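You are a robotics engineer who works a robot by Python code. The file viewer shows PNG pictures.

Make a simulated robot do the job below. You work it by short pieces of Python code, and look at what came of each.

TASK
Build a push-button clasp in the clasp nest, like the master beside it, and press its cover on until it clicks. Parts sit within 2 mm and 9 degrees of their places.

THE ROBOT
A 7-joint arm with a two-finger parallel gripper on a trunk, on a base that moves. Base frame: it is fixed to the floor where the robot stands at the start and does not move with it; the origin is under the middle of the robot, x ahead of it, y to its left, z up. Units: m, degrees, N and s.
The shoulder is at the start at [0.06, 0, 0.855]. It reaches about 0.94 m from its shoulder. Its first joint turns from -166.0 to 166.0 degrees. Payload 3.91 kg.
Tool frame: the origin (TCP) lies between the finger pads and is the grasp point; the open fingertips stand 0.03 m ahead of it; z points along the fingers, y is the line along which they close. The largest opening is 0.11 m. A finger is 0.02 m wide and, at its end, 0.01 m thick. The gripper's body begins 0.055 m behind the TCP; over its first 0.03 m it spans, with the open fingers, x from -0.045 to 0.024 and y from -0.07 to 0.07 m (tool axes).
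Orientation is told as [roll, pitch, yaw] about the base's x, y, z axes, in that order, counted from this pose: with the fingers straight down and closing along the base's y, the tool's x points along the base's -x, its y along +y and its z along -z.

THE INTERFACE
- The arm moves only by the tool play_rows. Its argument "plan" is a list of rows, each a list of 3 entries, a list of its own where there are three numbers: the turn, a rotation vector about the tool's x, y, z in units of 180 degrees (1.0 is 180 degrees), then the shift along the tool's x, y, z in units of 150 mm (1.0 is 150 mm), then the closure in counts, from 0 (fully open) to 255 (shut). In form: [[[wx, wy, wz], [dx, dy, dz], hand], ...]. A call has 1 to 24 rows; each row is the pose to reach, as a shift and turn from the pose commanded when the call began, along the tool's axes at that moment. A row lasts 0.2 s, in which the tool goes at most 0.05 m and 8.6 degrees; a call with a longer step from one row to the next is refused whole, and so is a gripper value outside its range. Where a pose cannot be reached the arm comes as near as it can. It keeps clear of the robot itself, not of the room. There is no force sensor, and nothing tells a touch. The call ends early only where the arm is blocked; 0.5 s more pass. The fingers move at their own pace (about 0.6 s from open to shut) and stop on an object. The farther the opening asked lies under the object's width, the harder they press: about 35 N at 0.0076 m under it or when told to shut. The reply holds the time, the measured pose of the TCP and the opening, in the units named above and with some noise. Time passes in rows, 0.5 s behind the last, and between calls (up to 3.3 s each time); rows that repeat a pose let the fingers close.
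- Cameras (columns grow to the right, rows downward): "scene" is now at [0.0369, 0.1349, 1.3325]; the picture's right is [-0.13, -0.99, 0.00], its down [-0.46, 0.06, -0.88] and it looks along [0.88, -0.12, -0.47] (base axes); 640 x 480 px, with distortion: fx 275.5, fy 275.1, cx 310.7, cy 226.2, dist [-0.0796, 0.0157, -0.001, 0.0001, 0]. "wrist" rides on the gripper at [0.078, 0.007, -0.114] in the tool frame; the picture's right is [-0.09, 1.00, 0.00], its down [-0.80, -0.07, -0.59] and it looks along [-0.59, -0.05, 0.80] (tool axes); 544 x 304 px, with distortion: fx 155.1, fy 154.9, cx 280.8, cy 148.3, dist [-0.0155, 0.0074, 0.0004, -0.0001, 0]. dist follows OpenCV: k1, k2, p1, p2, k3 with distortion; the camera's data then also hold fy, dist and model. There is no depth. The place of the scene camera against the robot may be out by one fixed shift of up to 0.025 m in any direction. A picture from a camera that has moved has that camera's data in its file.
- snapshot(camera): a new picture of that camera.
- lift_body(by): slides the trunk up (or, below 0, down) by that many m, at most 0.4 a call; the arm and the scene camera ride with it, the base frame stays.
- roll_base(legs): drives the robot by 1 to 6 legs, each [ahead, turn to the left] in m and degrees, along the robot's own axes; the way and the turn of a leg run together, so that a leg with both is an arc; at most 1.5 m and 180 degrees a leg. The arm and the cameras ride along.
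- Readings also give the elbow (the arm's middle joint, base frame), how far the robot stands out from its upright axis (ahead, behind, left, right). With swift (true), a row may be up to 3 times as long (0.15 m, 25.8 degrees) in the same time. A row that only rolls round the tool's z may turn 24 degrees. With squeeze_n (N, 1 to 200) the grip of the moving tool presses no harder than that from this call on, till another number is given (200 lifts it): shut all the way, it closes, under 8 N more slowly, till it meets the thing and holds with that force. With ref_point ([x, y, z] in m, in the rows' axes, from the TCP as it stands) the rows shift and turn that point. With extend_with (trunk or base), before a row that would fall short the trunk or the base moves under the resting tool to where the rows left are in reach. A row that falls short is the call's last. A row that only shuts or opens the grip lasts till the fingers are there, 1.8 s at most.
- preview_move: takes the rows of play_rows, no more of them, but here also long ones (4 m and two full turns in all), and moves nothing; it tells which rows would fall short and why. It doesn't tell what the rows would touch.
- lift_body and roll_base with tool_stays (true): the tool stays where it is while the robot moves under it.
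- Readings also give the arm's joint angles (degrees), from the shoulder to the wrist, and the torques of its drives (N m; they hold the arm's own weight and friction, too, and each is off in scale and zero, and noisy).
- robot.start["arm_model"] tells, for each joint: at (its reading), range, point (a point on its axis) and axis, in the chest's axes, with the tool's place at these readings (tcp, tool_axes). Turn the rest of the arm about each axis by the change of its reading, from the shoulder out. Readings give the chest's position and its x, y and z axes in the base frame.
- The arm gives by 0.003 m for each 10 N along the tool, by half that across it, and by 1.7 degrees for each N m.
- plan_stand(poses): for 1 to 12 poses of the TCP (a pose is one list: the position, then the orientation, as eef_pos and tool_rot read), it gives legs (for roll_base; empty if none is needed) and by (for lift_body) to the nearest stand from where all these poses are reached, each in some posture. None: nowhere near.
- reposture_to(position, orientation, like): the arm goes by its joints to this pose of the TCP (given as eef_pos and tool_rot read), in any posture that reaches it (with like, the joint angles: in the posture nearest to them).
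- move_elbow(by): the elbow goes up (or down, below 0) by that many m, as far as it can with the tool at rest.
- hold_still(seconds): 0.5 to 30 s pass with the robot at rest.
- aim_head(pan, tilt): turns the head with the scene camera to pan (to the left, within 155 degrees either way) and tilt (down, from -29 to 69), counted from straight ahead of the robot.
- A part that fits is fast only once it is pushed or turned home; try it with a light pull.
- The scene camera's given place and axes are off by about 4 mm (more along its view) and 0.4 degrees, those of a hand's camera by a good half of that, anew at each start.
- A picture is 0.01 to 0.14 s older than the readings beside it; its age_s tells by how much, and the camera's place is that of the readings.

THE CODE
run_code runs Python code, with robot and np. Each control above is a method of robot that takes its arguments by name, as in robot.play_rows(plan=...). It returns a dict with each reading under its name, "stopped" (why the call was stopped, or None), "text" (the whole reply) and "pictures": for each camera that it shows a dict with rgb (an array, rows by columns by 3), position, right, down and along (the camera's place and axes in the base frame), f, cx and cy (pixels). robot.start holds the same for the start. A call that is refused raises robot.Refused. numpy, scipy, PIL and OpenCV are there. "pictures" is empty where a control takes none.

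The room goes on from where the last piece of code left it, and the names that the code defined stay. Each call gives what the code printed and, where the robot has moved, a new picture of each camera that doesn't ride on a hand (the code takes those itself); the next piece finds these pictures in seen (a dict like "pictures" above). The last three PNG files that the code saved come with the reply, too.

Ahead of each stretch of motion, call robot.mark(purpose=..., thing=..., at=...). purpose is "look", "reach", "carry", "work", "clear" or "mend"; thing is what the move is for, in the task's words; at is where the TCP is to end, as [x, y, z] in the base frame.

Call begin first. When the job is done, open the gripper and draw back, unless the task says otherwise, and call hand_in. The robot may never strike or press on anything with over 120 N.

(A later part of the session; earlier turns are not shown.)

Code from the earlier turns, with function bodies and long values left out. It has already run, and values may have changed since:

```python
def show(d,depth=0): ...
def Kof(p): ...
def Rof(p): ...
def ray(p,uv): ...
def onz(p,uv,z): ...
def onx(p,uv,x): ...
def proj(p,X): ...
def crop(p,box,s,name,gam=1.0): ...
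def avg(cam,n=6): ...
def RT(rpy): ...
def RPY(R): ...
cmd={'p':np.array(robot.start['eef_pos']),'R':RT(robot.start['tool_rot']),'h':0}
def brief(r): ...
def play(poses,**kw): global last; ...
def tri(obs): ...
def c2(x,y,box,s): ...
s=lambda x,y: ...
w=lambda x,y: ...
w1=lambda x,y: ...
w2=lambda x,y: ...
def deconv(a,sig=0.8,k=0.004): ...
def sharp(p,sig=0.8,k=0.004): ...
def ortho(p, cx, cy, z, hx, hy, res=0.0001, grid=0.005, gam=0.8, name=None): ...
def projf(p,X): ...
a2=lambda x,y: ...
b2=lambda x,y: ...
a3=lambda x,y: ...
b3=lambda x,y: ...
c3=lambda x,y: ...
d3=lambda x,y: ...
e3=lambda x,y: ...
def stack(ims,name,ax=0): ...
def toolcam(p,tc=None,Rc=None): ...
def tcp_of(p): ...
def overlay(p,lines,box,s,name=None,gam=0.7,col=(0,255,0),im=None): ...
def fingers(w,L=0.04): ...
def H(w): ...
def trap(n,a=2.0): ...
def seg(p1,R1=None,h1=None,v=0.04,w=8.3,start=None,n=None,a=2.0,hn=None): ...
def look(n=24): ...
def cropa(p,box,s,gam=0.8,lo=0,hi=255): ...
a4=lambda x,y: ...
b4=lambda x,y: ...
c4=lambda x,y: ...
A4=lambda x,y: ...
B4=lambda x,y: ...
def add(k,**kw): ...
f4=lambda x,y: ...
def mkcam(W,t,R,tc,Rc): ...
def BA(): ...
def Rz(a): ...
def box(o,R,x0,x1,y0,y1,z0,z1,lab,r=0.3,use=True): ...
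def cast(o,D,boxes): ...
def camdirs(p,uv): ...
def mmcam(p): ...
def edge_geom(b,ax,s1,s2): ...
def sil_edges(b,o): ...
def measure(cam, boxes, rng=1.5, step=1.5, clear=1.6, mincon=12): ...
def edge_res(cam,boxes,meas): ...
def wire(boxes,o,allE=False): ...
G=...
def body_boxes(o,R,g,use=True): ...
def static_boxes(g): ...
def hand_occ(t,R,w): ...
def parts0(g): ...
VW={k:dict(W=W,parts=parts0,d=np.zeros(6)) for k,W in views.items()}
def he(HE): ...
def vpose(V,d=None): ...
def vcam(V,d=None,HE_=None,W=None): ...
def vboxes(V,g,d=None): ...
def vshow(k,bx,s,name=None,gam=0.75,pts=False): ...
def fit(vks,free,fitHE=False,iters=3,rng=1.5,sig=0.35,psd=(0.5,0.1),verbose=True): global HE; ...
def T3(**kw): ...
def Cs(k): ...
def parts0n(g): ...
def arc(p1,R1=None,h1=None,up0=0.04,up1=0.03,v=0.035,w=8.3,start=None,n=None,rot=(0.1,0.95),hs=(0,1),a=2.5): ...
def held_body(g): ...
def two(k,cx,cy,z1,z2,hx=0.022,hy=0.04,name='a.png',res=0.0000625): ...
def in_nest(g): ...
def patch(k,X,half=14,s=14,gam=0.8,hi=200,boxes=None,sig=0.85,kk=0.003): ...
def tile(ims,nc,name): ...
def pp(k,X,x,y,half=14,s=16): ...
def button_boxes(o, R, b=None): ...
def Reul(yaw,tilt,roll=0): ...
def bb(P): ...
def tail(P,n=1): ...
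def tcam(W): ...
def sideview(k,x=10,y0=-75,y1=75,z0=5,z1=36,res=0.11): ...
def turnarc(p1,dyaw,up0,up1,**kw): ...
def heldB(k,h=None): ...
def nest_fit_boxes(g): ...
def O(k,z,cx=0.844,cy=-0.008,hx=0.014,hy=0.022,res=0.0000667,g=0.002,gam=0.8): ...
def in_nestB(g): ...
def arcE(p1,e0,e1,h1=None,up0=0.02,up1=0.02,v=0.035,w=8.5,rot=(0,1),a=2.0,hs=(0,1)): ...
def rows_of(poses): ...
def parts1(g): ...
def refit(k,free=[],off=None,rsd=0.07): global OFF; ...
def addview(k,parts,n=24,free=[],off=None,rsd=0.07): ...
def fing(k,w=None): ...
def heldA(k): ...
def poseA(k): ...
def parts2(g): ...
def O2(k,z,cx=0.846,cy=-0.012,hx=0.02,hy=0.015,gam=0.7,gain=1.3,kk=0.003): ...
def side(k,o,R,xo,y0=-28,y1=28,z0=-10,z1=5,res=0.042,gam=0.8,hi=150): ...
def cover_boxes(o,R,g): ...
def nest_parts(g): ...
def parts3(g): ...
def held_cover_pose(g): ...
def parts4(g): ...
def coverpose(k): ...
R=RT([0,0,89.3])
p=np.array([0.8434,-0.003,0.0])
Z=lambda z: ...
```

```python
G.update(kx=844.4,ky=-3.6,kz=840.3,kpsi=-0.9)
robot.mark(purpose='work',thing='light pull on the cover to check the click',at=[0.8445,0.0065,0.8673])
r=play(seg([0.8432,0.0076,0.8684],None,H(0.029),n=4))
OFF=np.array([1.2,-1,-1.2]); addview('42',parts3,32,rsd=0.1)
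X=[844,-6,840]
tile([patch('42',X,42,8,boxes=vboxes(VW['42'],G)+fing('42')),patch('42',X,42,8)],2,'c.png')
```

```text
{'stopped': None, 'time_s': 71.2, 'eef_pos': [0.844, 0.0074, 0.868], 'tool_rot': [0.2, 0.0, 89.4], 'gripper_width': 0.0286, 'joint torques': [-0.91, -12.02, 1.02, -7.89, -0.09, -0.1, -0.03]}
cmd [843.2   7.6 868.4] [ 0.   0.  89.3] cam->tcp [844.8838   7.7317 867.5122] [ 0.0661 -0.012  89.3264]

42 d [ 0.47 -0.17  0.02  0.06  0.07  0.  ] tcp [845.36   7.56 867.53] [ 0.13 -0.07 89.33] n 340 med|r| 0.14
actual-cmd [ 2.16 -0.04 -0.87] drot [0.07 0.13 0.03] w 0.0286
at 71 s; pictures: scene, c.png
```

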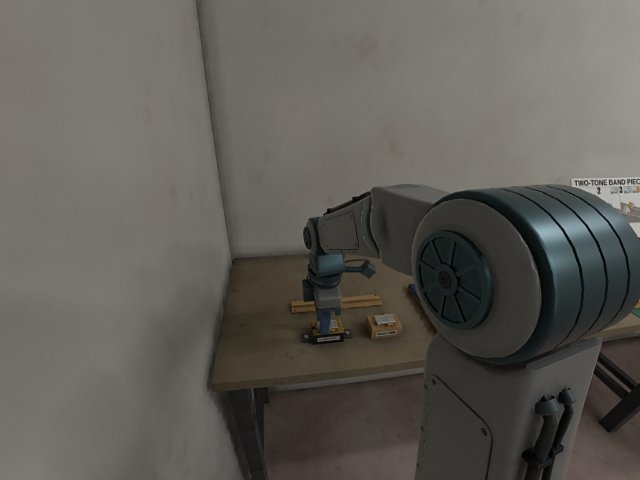

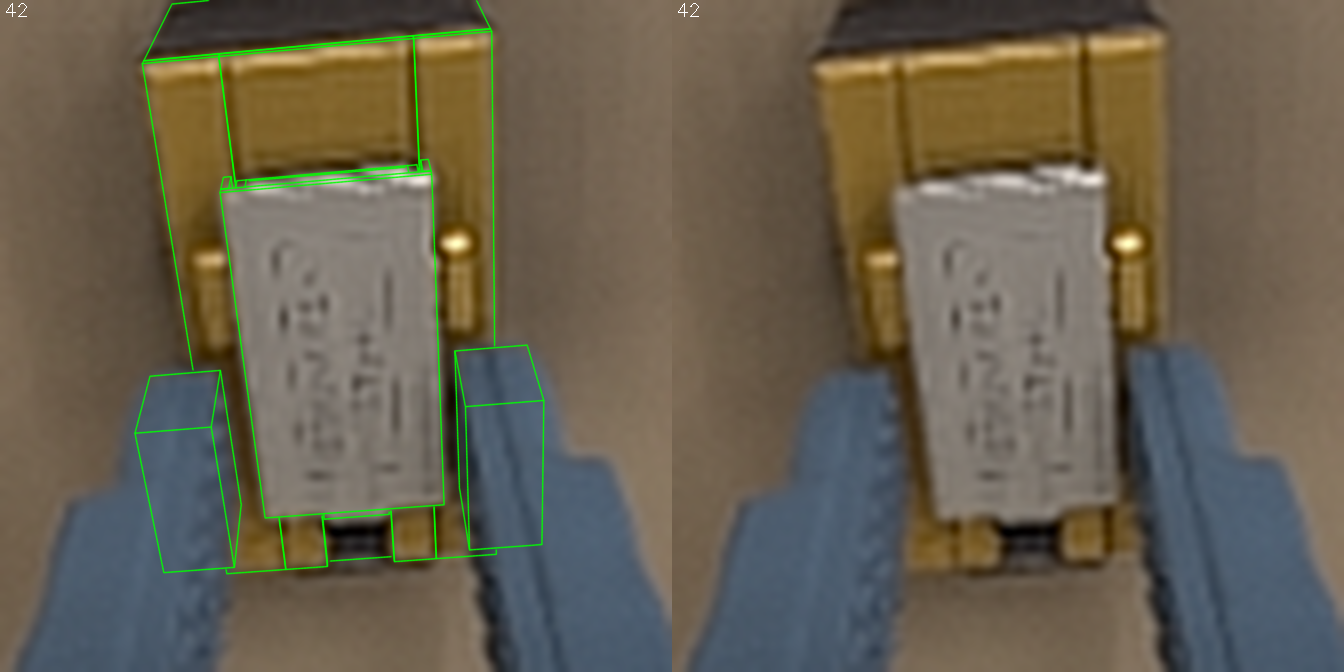

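```python
p=cmd['p']+[-0.0004,0,0]; R=cmd['R']
r=play([(p,R,255)],squeeze_n=8)
addview('43',parts3,48,rsd=0.1)
r=play([(p+[0,0,0.0007],R,255),(p+[0,0,0.0013],R,255)])
OFF=OFF+0; addview('44',parts3,48,rsd=0.1)
bx=(243,78,323,160)
A_,B_=[sharp(VW[k]['W']) for k in('43','44')]
ga,gb=A_['rgb'].mean(2),B_['rgb'].mean(2); sc=ga[110:135,278:290].mean()/gb[110:135,278:290].mean()
D=dict(A_); D['rgb']=np.repeat((128+4*(gb*sc-ga))[...,None],3,2)
stack([cropa(A_,bx,5.6,hi=200),cropa(B_,bx,5.6,hi=200),cropa(D,bx,5.6,1.0)],'a.png',1)
```

```text
{'stopped': None, 'time_s': 72.0, 'eef_pos': [0.8434, 0.0069, 0.8667], 'tool_rot': [0.2, -0.1, 89.4], 'gripper_width': 0.0236, 'joint torques': [-0.94, -11.34, 1.05, -8.06, -0.16, -0.06, 0.02]}
cmd [842.8   7.6 868.4] [ 0.   0.  89.3] cam->tcp [843.6866   7.7439 866.8436] [ 0.1001 -0.1143 89.3478]

43 d [ 0.72 -0.73  0.46  0.01  0.04 -0.  ] tcp [844.4    7.01 867.3 ] [ 0.14 -0.13 89.35] n 325 med|r| 0.11
actual-cmd [ 1.6  -0.59 -1.1 ] drot [0.13 0.14 0.05] w 0.0236
{'stopped': None, 'time_s': 72.7, 'eef_pos': [0.8437, 0.0076, 0.8687], 'tool_rot': [0.2, 0.0, 89.4], 'gripper_width': 0.0236, 'joint torques': [-0.59, -11.75, 1.08, -8.64, -0.04, -0.01, -0.03]}
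cmd [842.8   7.6 869.7] [ 0.   0.  89.3] cam->tcp [844.8457   6.9594 868.2256] [ 0.0579 -0.0204 89.3707]

44 d [-0.48  0.11  0.6   0.05  0.02 -0.  ] tcp [844.36   7.07 868.82] [ 0.08 -0.07 89.37] n 326 med|r| 0.10
actual-cmd [ 1.56 -0.53 -0.88] drot [0.07 0.08 0.07] w 0.0236
at 73 s; pictures: scene, a.png
```

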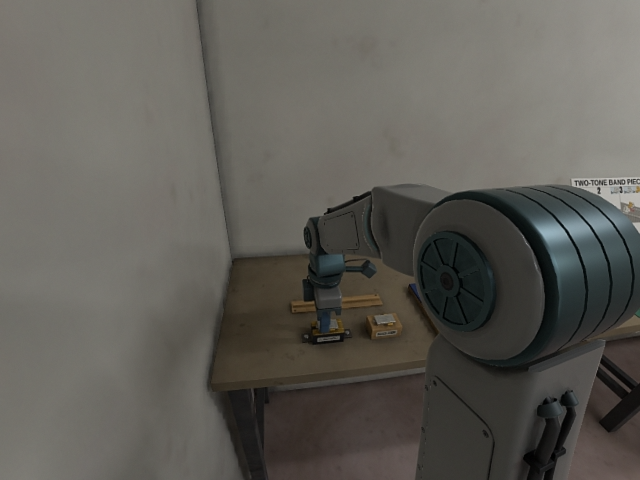

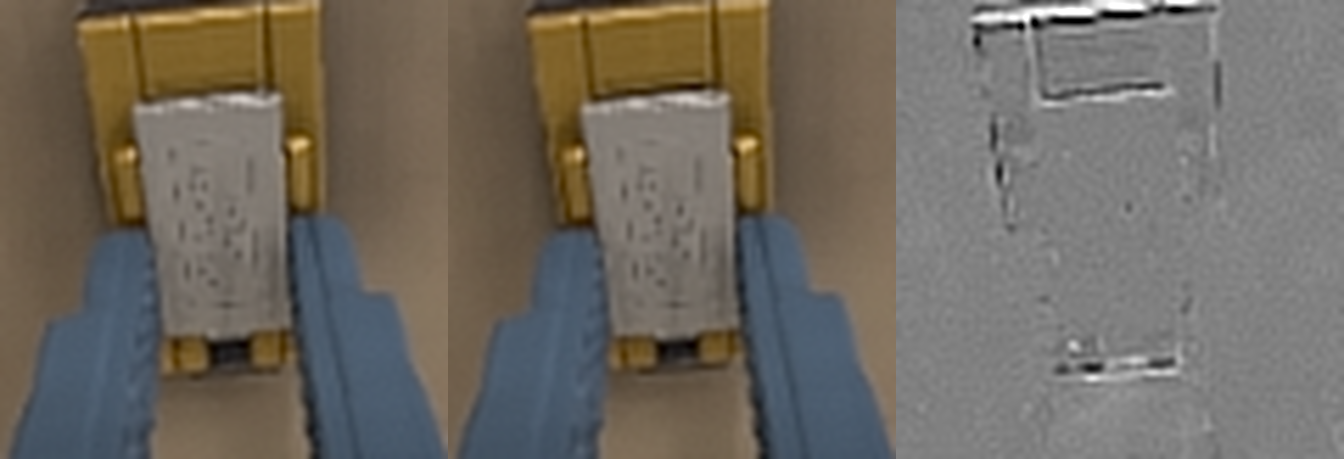

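```python
r=play([(p+[0,0,0.0003],R,255),(p+[0,0,-0.0005],R,255)])
addview('45',parts3,32,rsd=0.1)
stack([ortho(Cs(k),0.844,-0.004,0.8403,0.022,0.04,0.0000625) for k in ['43','45']],'a.png')
```

```text
{'stopped': None, 'time_s': 73.6, 'eef_pos': [0.8438, 0.0068, 0.8683], 'tool_rot': [0.2, -0.1, 89.4], 'gripper_width': 0.0236, 'joint torques': [0.31, -11.67, 0.36, -7.79, -0.21, 0.0, -0.04]}
cmd [842.8   7.6 867.9] [ 0.   0.  89.3] cam->tcp [845.2932   7.1169 866.8511] [ 0.1459 -0.0539 89.2738]

45 d [-0.45 -0.16  0.93  0.03 -0.07  0.05] tcp [844.85   6.96 867.78] [ 0.07 -0.09 89.33] n 325 med|r| 0.10
actual-cmd [ 2.05 -0.64 -0.12] drot [0.09 0.07 0.03] w 0.0236
at 74 s; pictures: scene, a.png
```

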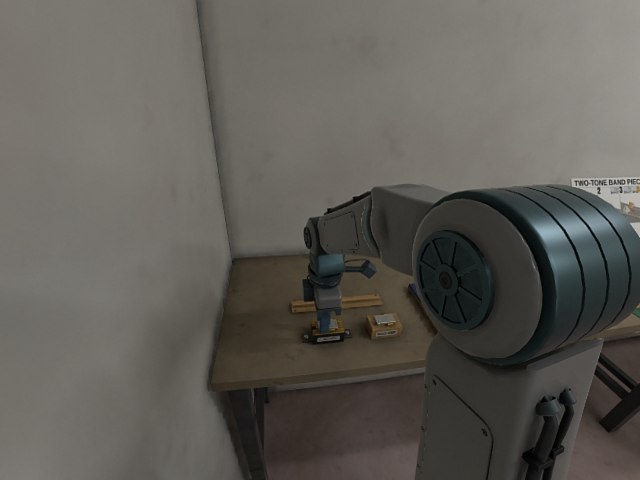

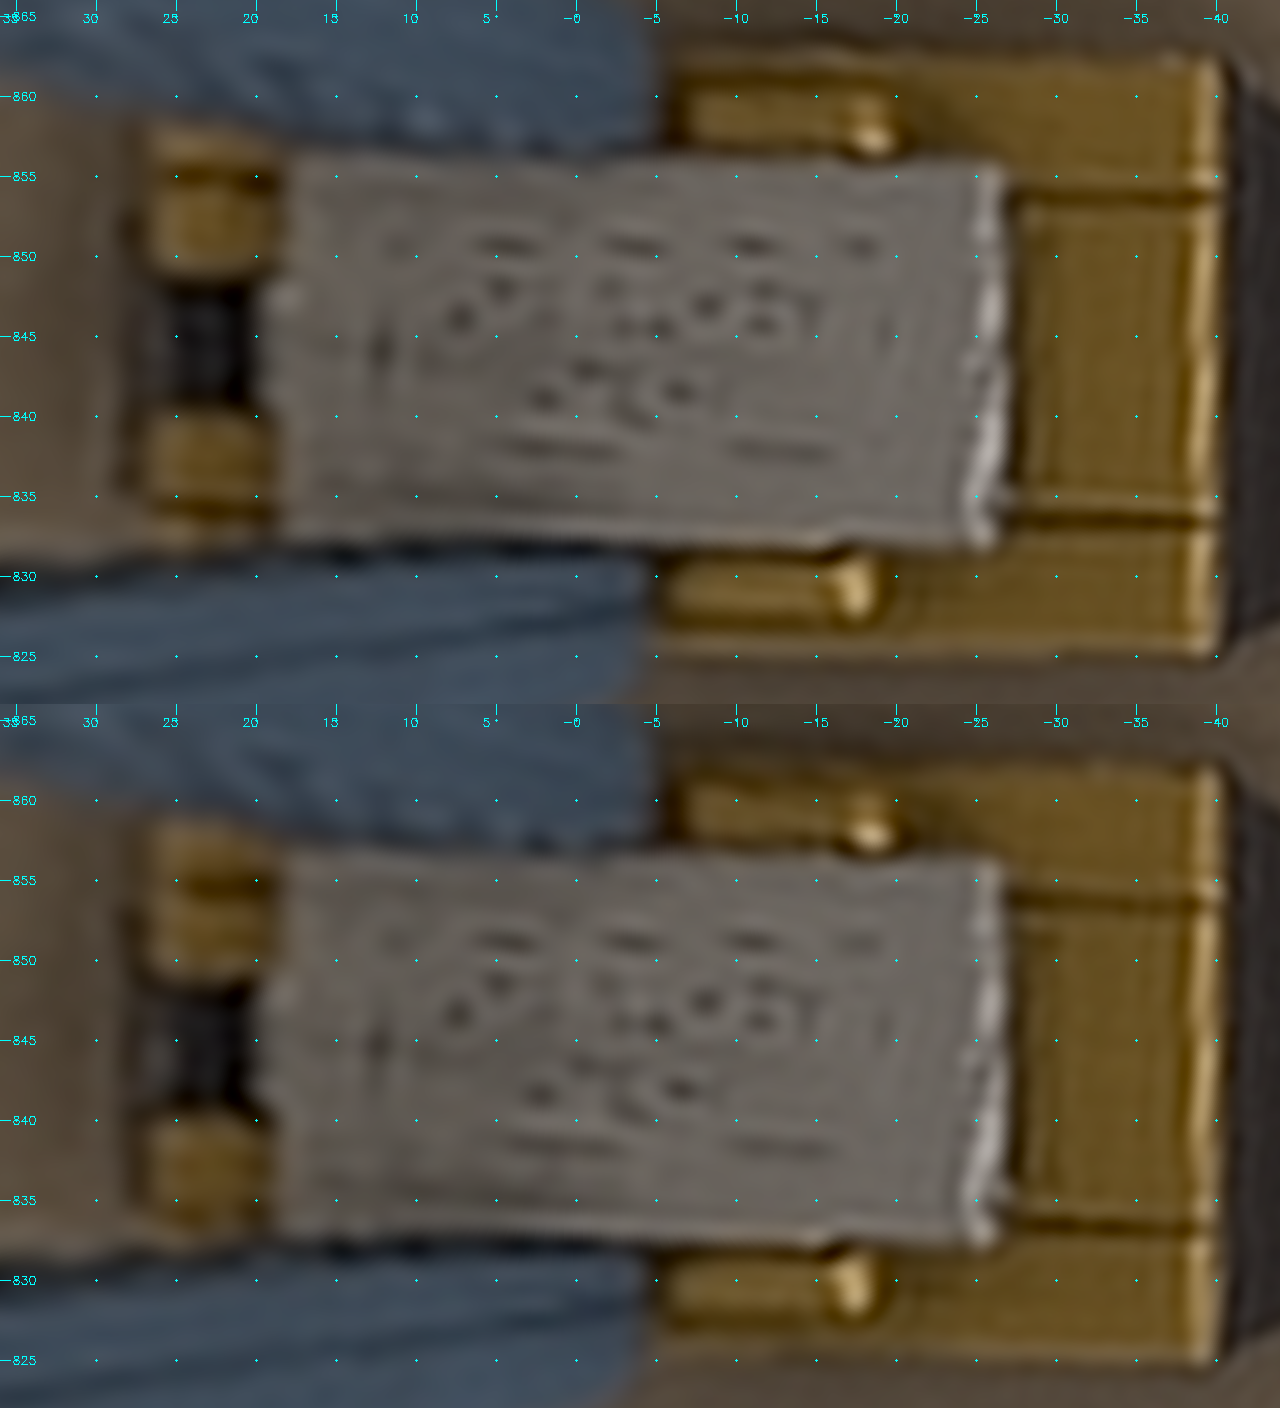

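```python
robot.mark(purpose='clear',thing='finished clasp',at=[0.844,0.007,0.885])
q=cmd['p'].copy()
r=play([(q,R,H(0.030)),(q+[0,0,0.001],R,H(0.034))]+seg(q+[0,0,0.017],R,H(0.055),n=3,start=(q+[0,0,0.001],R,H(0.034))))
OFF=np.array([1.8,-0.8,-1.2]); addview('46',parts3,48,rsd=0.1)
stack([ortho(Cs(k),0.844,-0.004,0.8403,0.022,0.04,0.0000625) for k in ['41','46']],'a.png')
```

```text
{'stopped': None, 'time_s': 75.1, 'eef_pos': [0.8441, 0.007, 0.8846], 'tool_rot': [0.1, -0.1, 89.4], 'gripper_width': 0.0545, 'joint torques': [-0.55, -11.29, 1.11, -8.53, -0.06, -0.03, -0.03]}
cmd [842.8   7.6 884.9] [ 0.   0.  89.3] cam->tcp [843.4792   6.3026 884.738 ] [ 0.211  -0.0462 89.2713]

46 d [ 1.44 -0.39 -0.53  0.04 -0.04  0.04] tcp [844.92   5.91 884.21] [ 0.17 -0.09 89.31] n 386 med|r| 0.11
actual-cmd [ 2.12 -1.69 -0.69] drot [0.09 0.17 0.01] w 0.0545
at 75 s; pictures: scene, a.png
```

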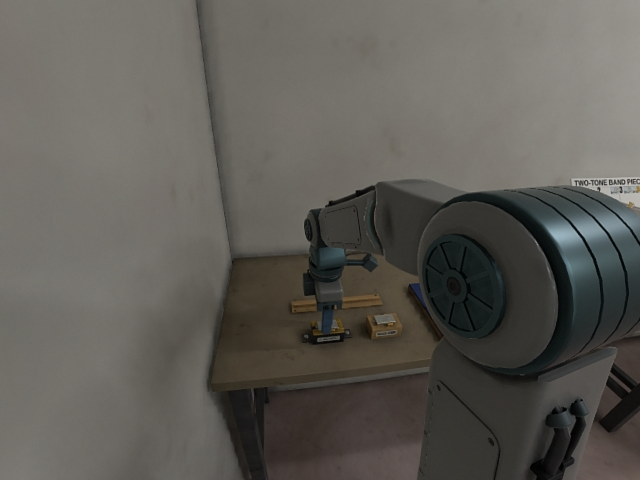

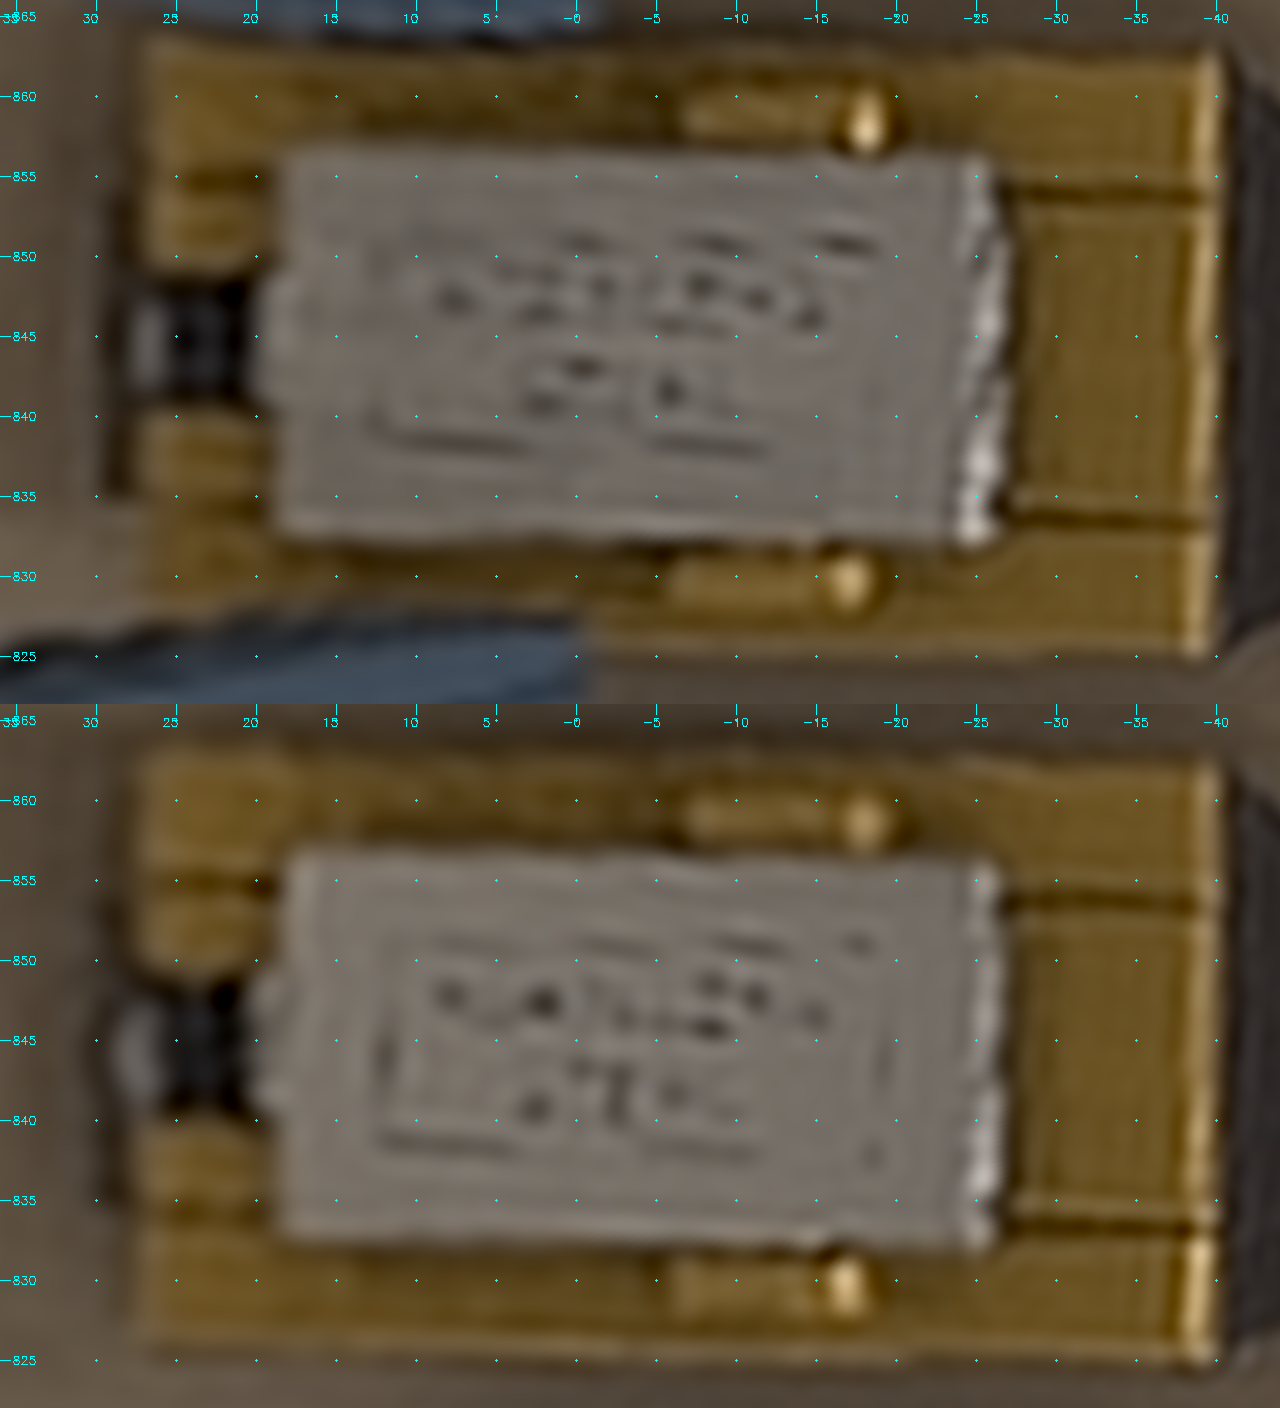

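```python
robot.mark(purpose='clear',thing='finished clasp',at=[0.825,0.0,0.975])
r=play(arc([0.825,0.0,0.975],None,0,0.04,[0.008,0.003,-0.025],v=0.035,a=2))
Wf=sharp(avg('wrist',32)); Sf=sharp(avg('scene',16),0.6,0.01)
stack([ortho(Wf,0.845,-0.07,0.84,0.04,0.125,0.0002,grid=0)],'a.png')
crop(Sf,(280,280,415,355),9,'b.png',0.75)
```

```text
{'stopped': None, 'time_s': 76.5, 'eef_pos': [0.8258, 0.0004, 0.9746], 'tool_rot': [-0.1, -0.2, 89.3], 'gripper_width': 0.1094, 'joint torques': [-0.77, -8.81, 0.81, -8.79, -0.08, -0.07, -0.03]}
at 76 s; pictures: scene, a.png, b.png
```

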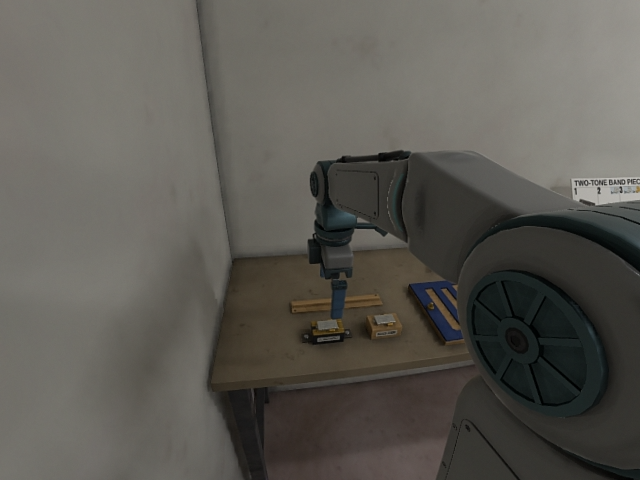

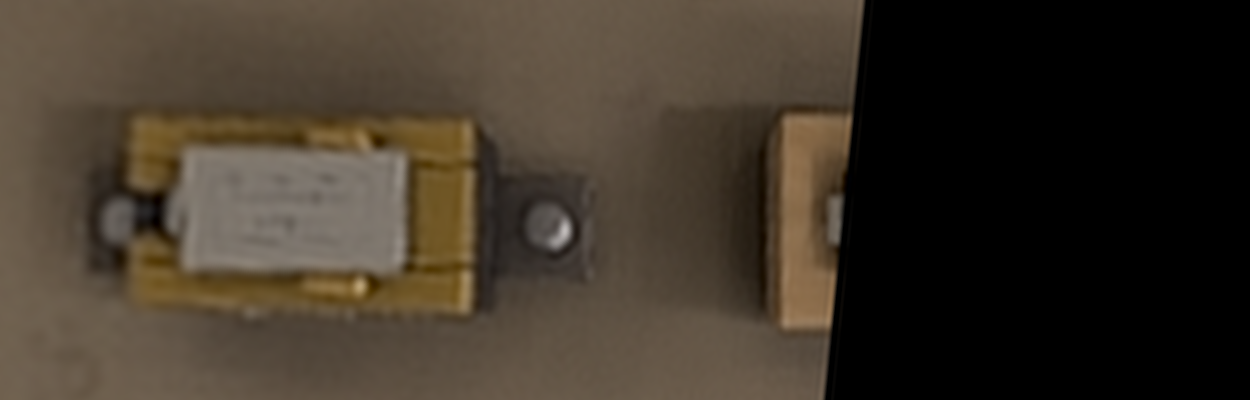

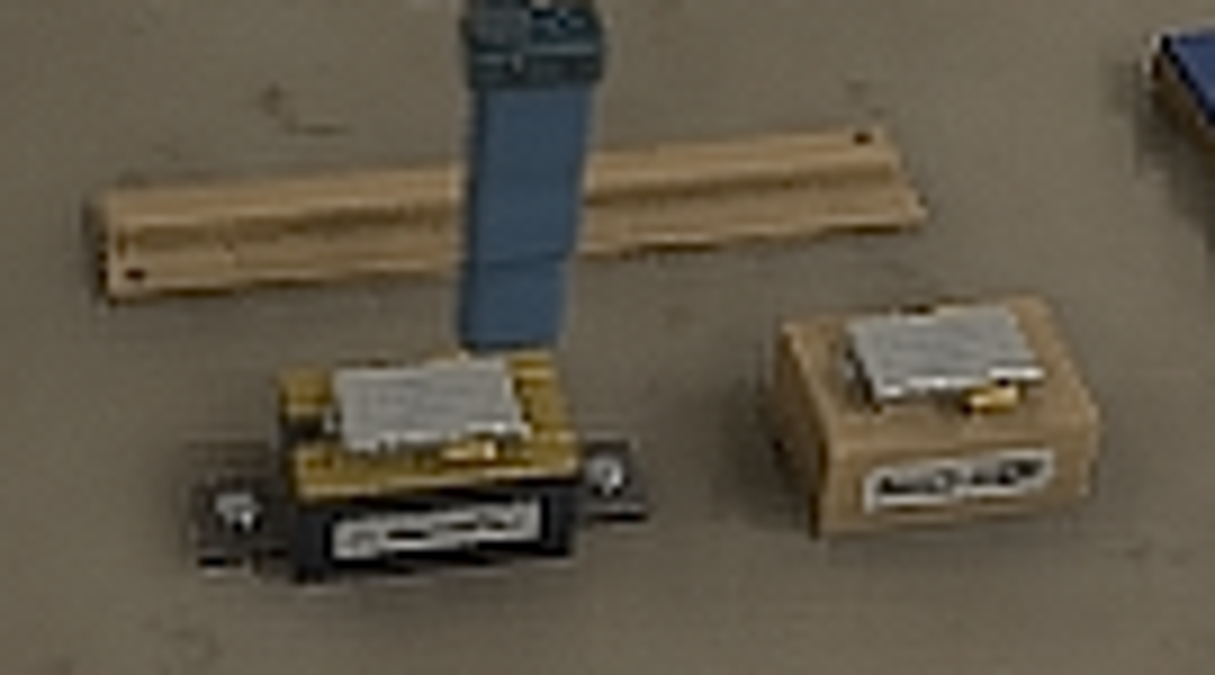

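Request:
hand_in()

```text
Handed in.
```

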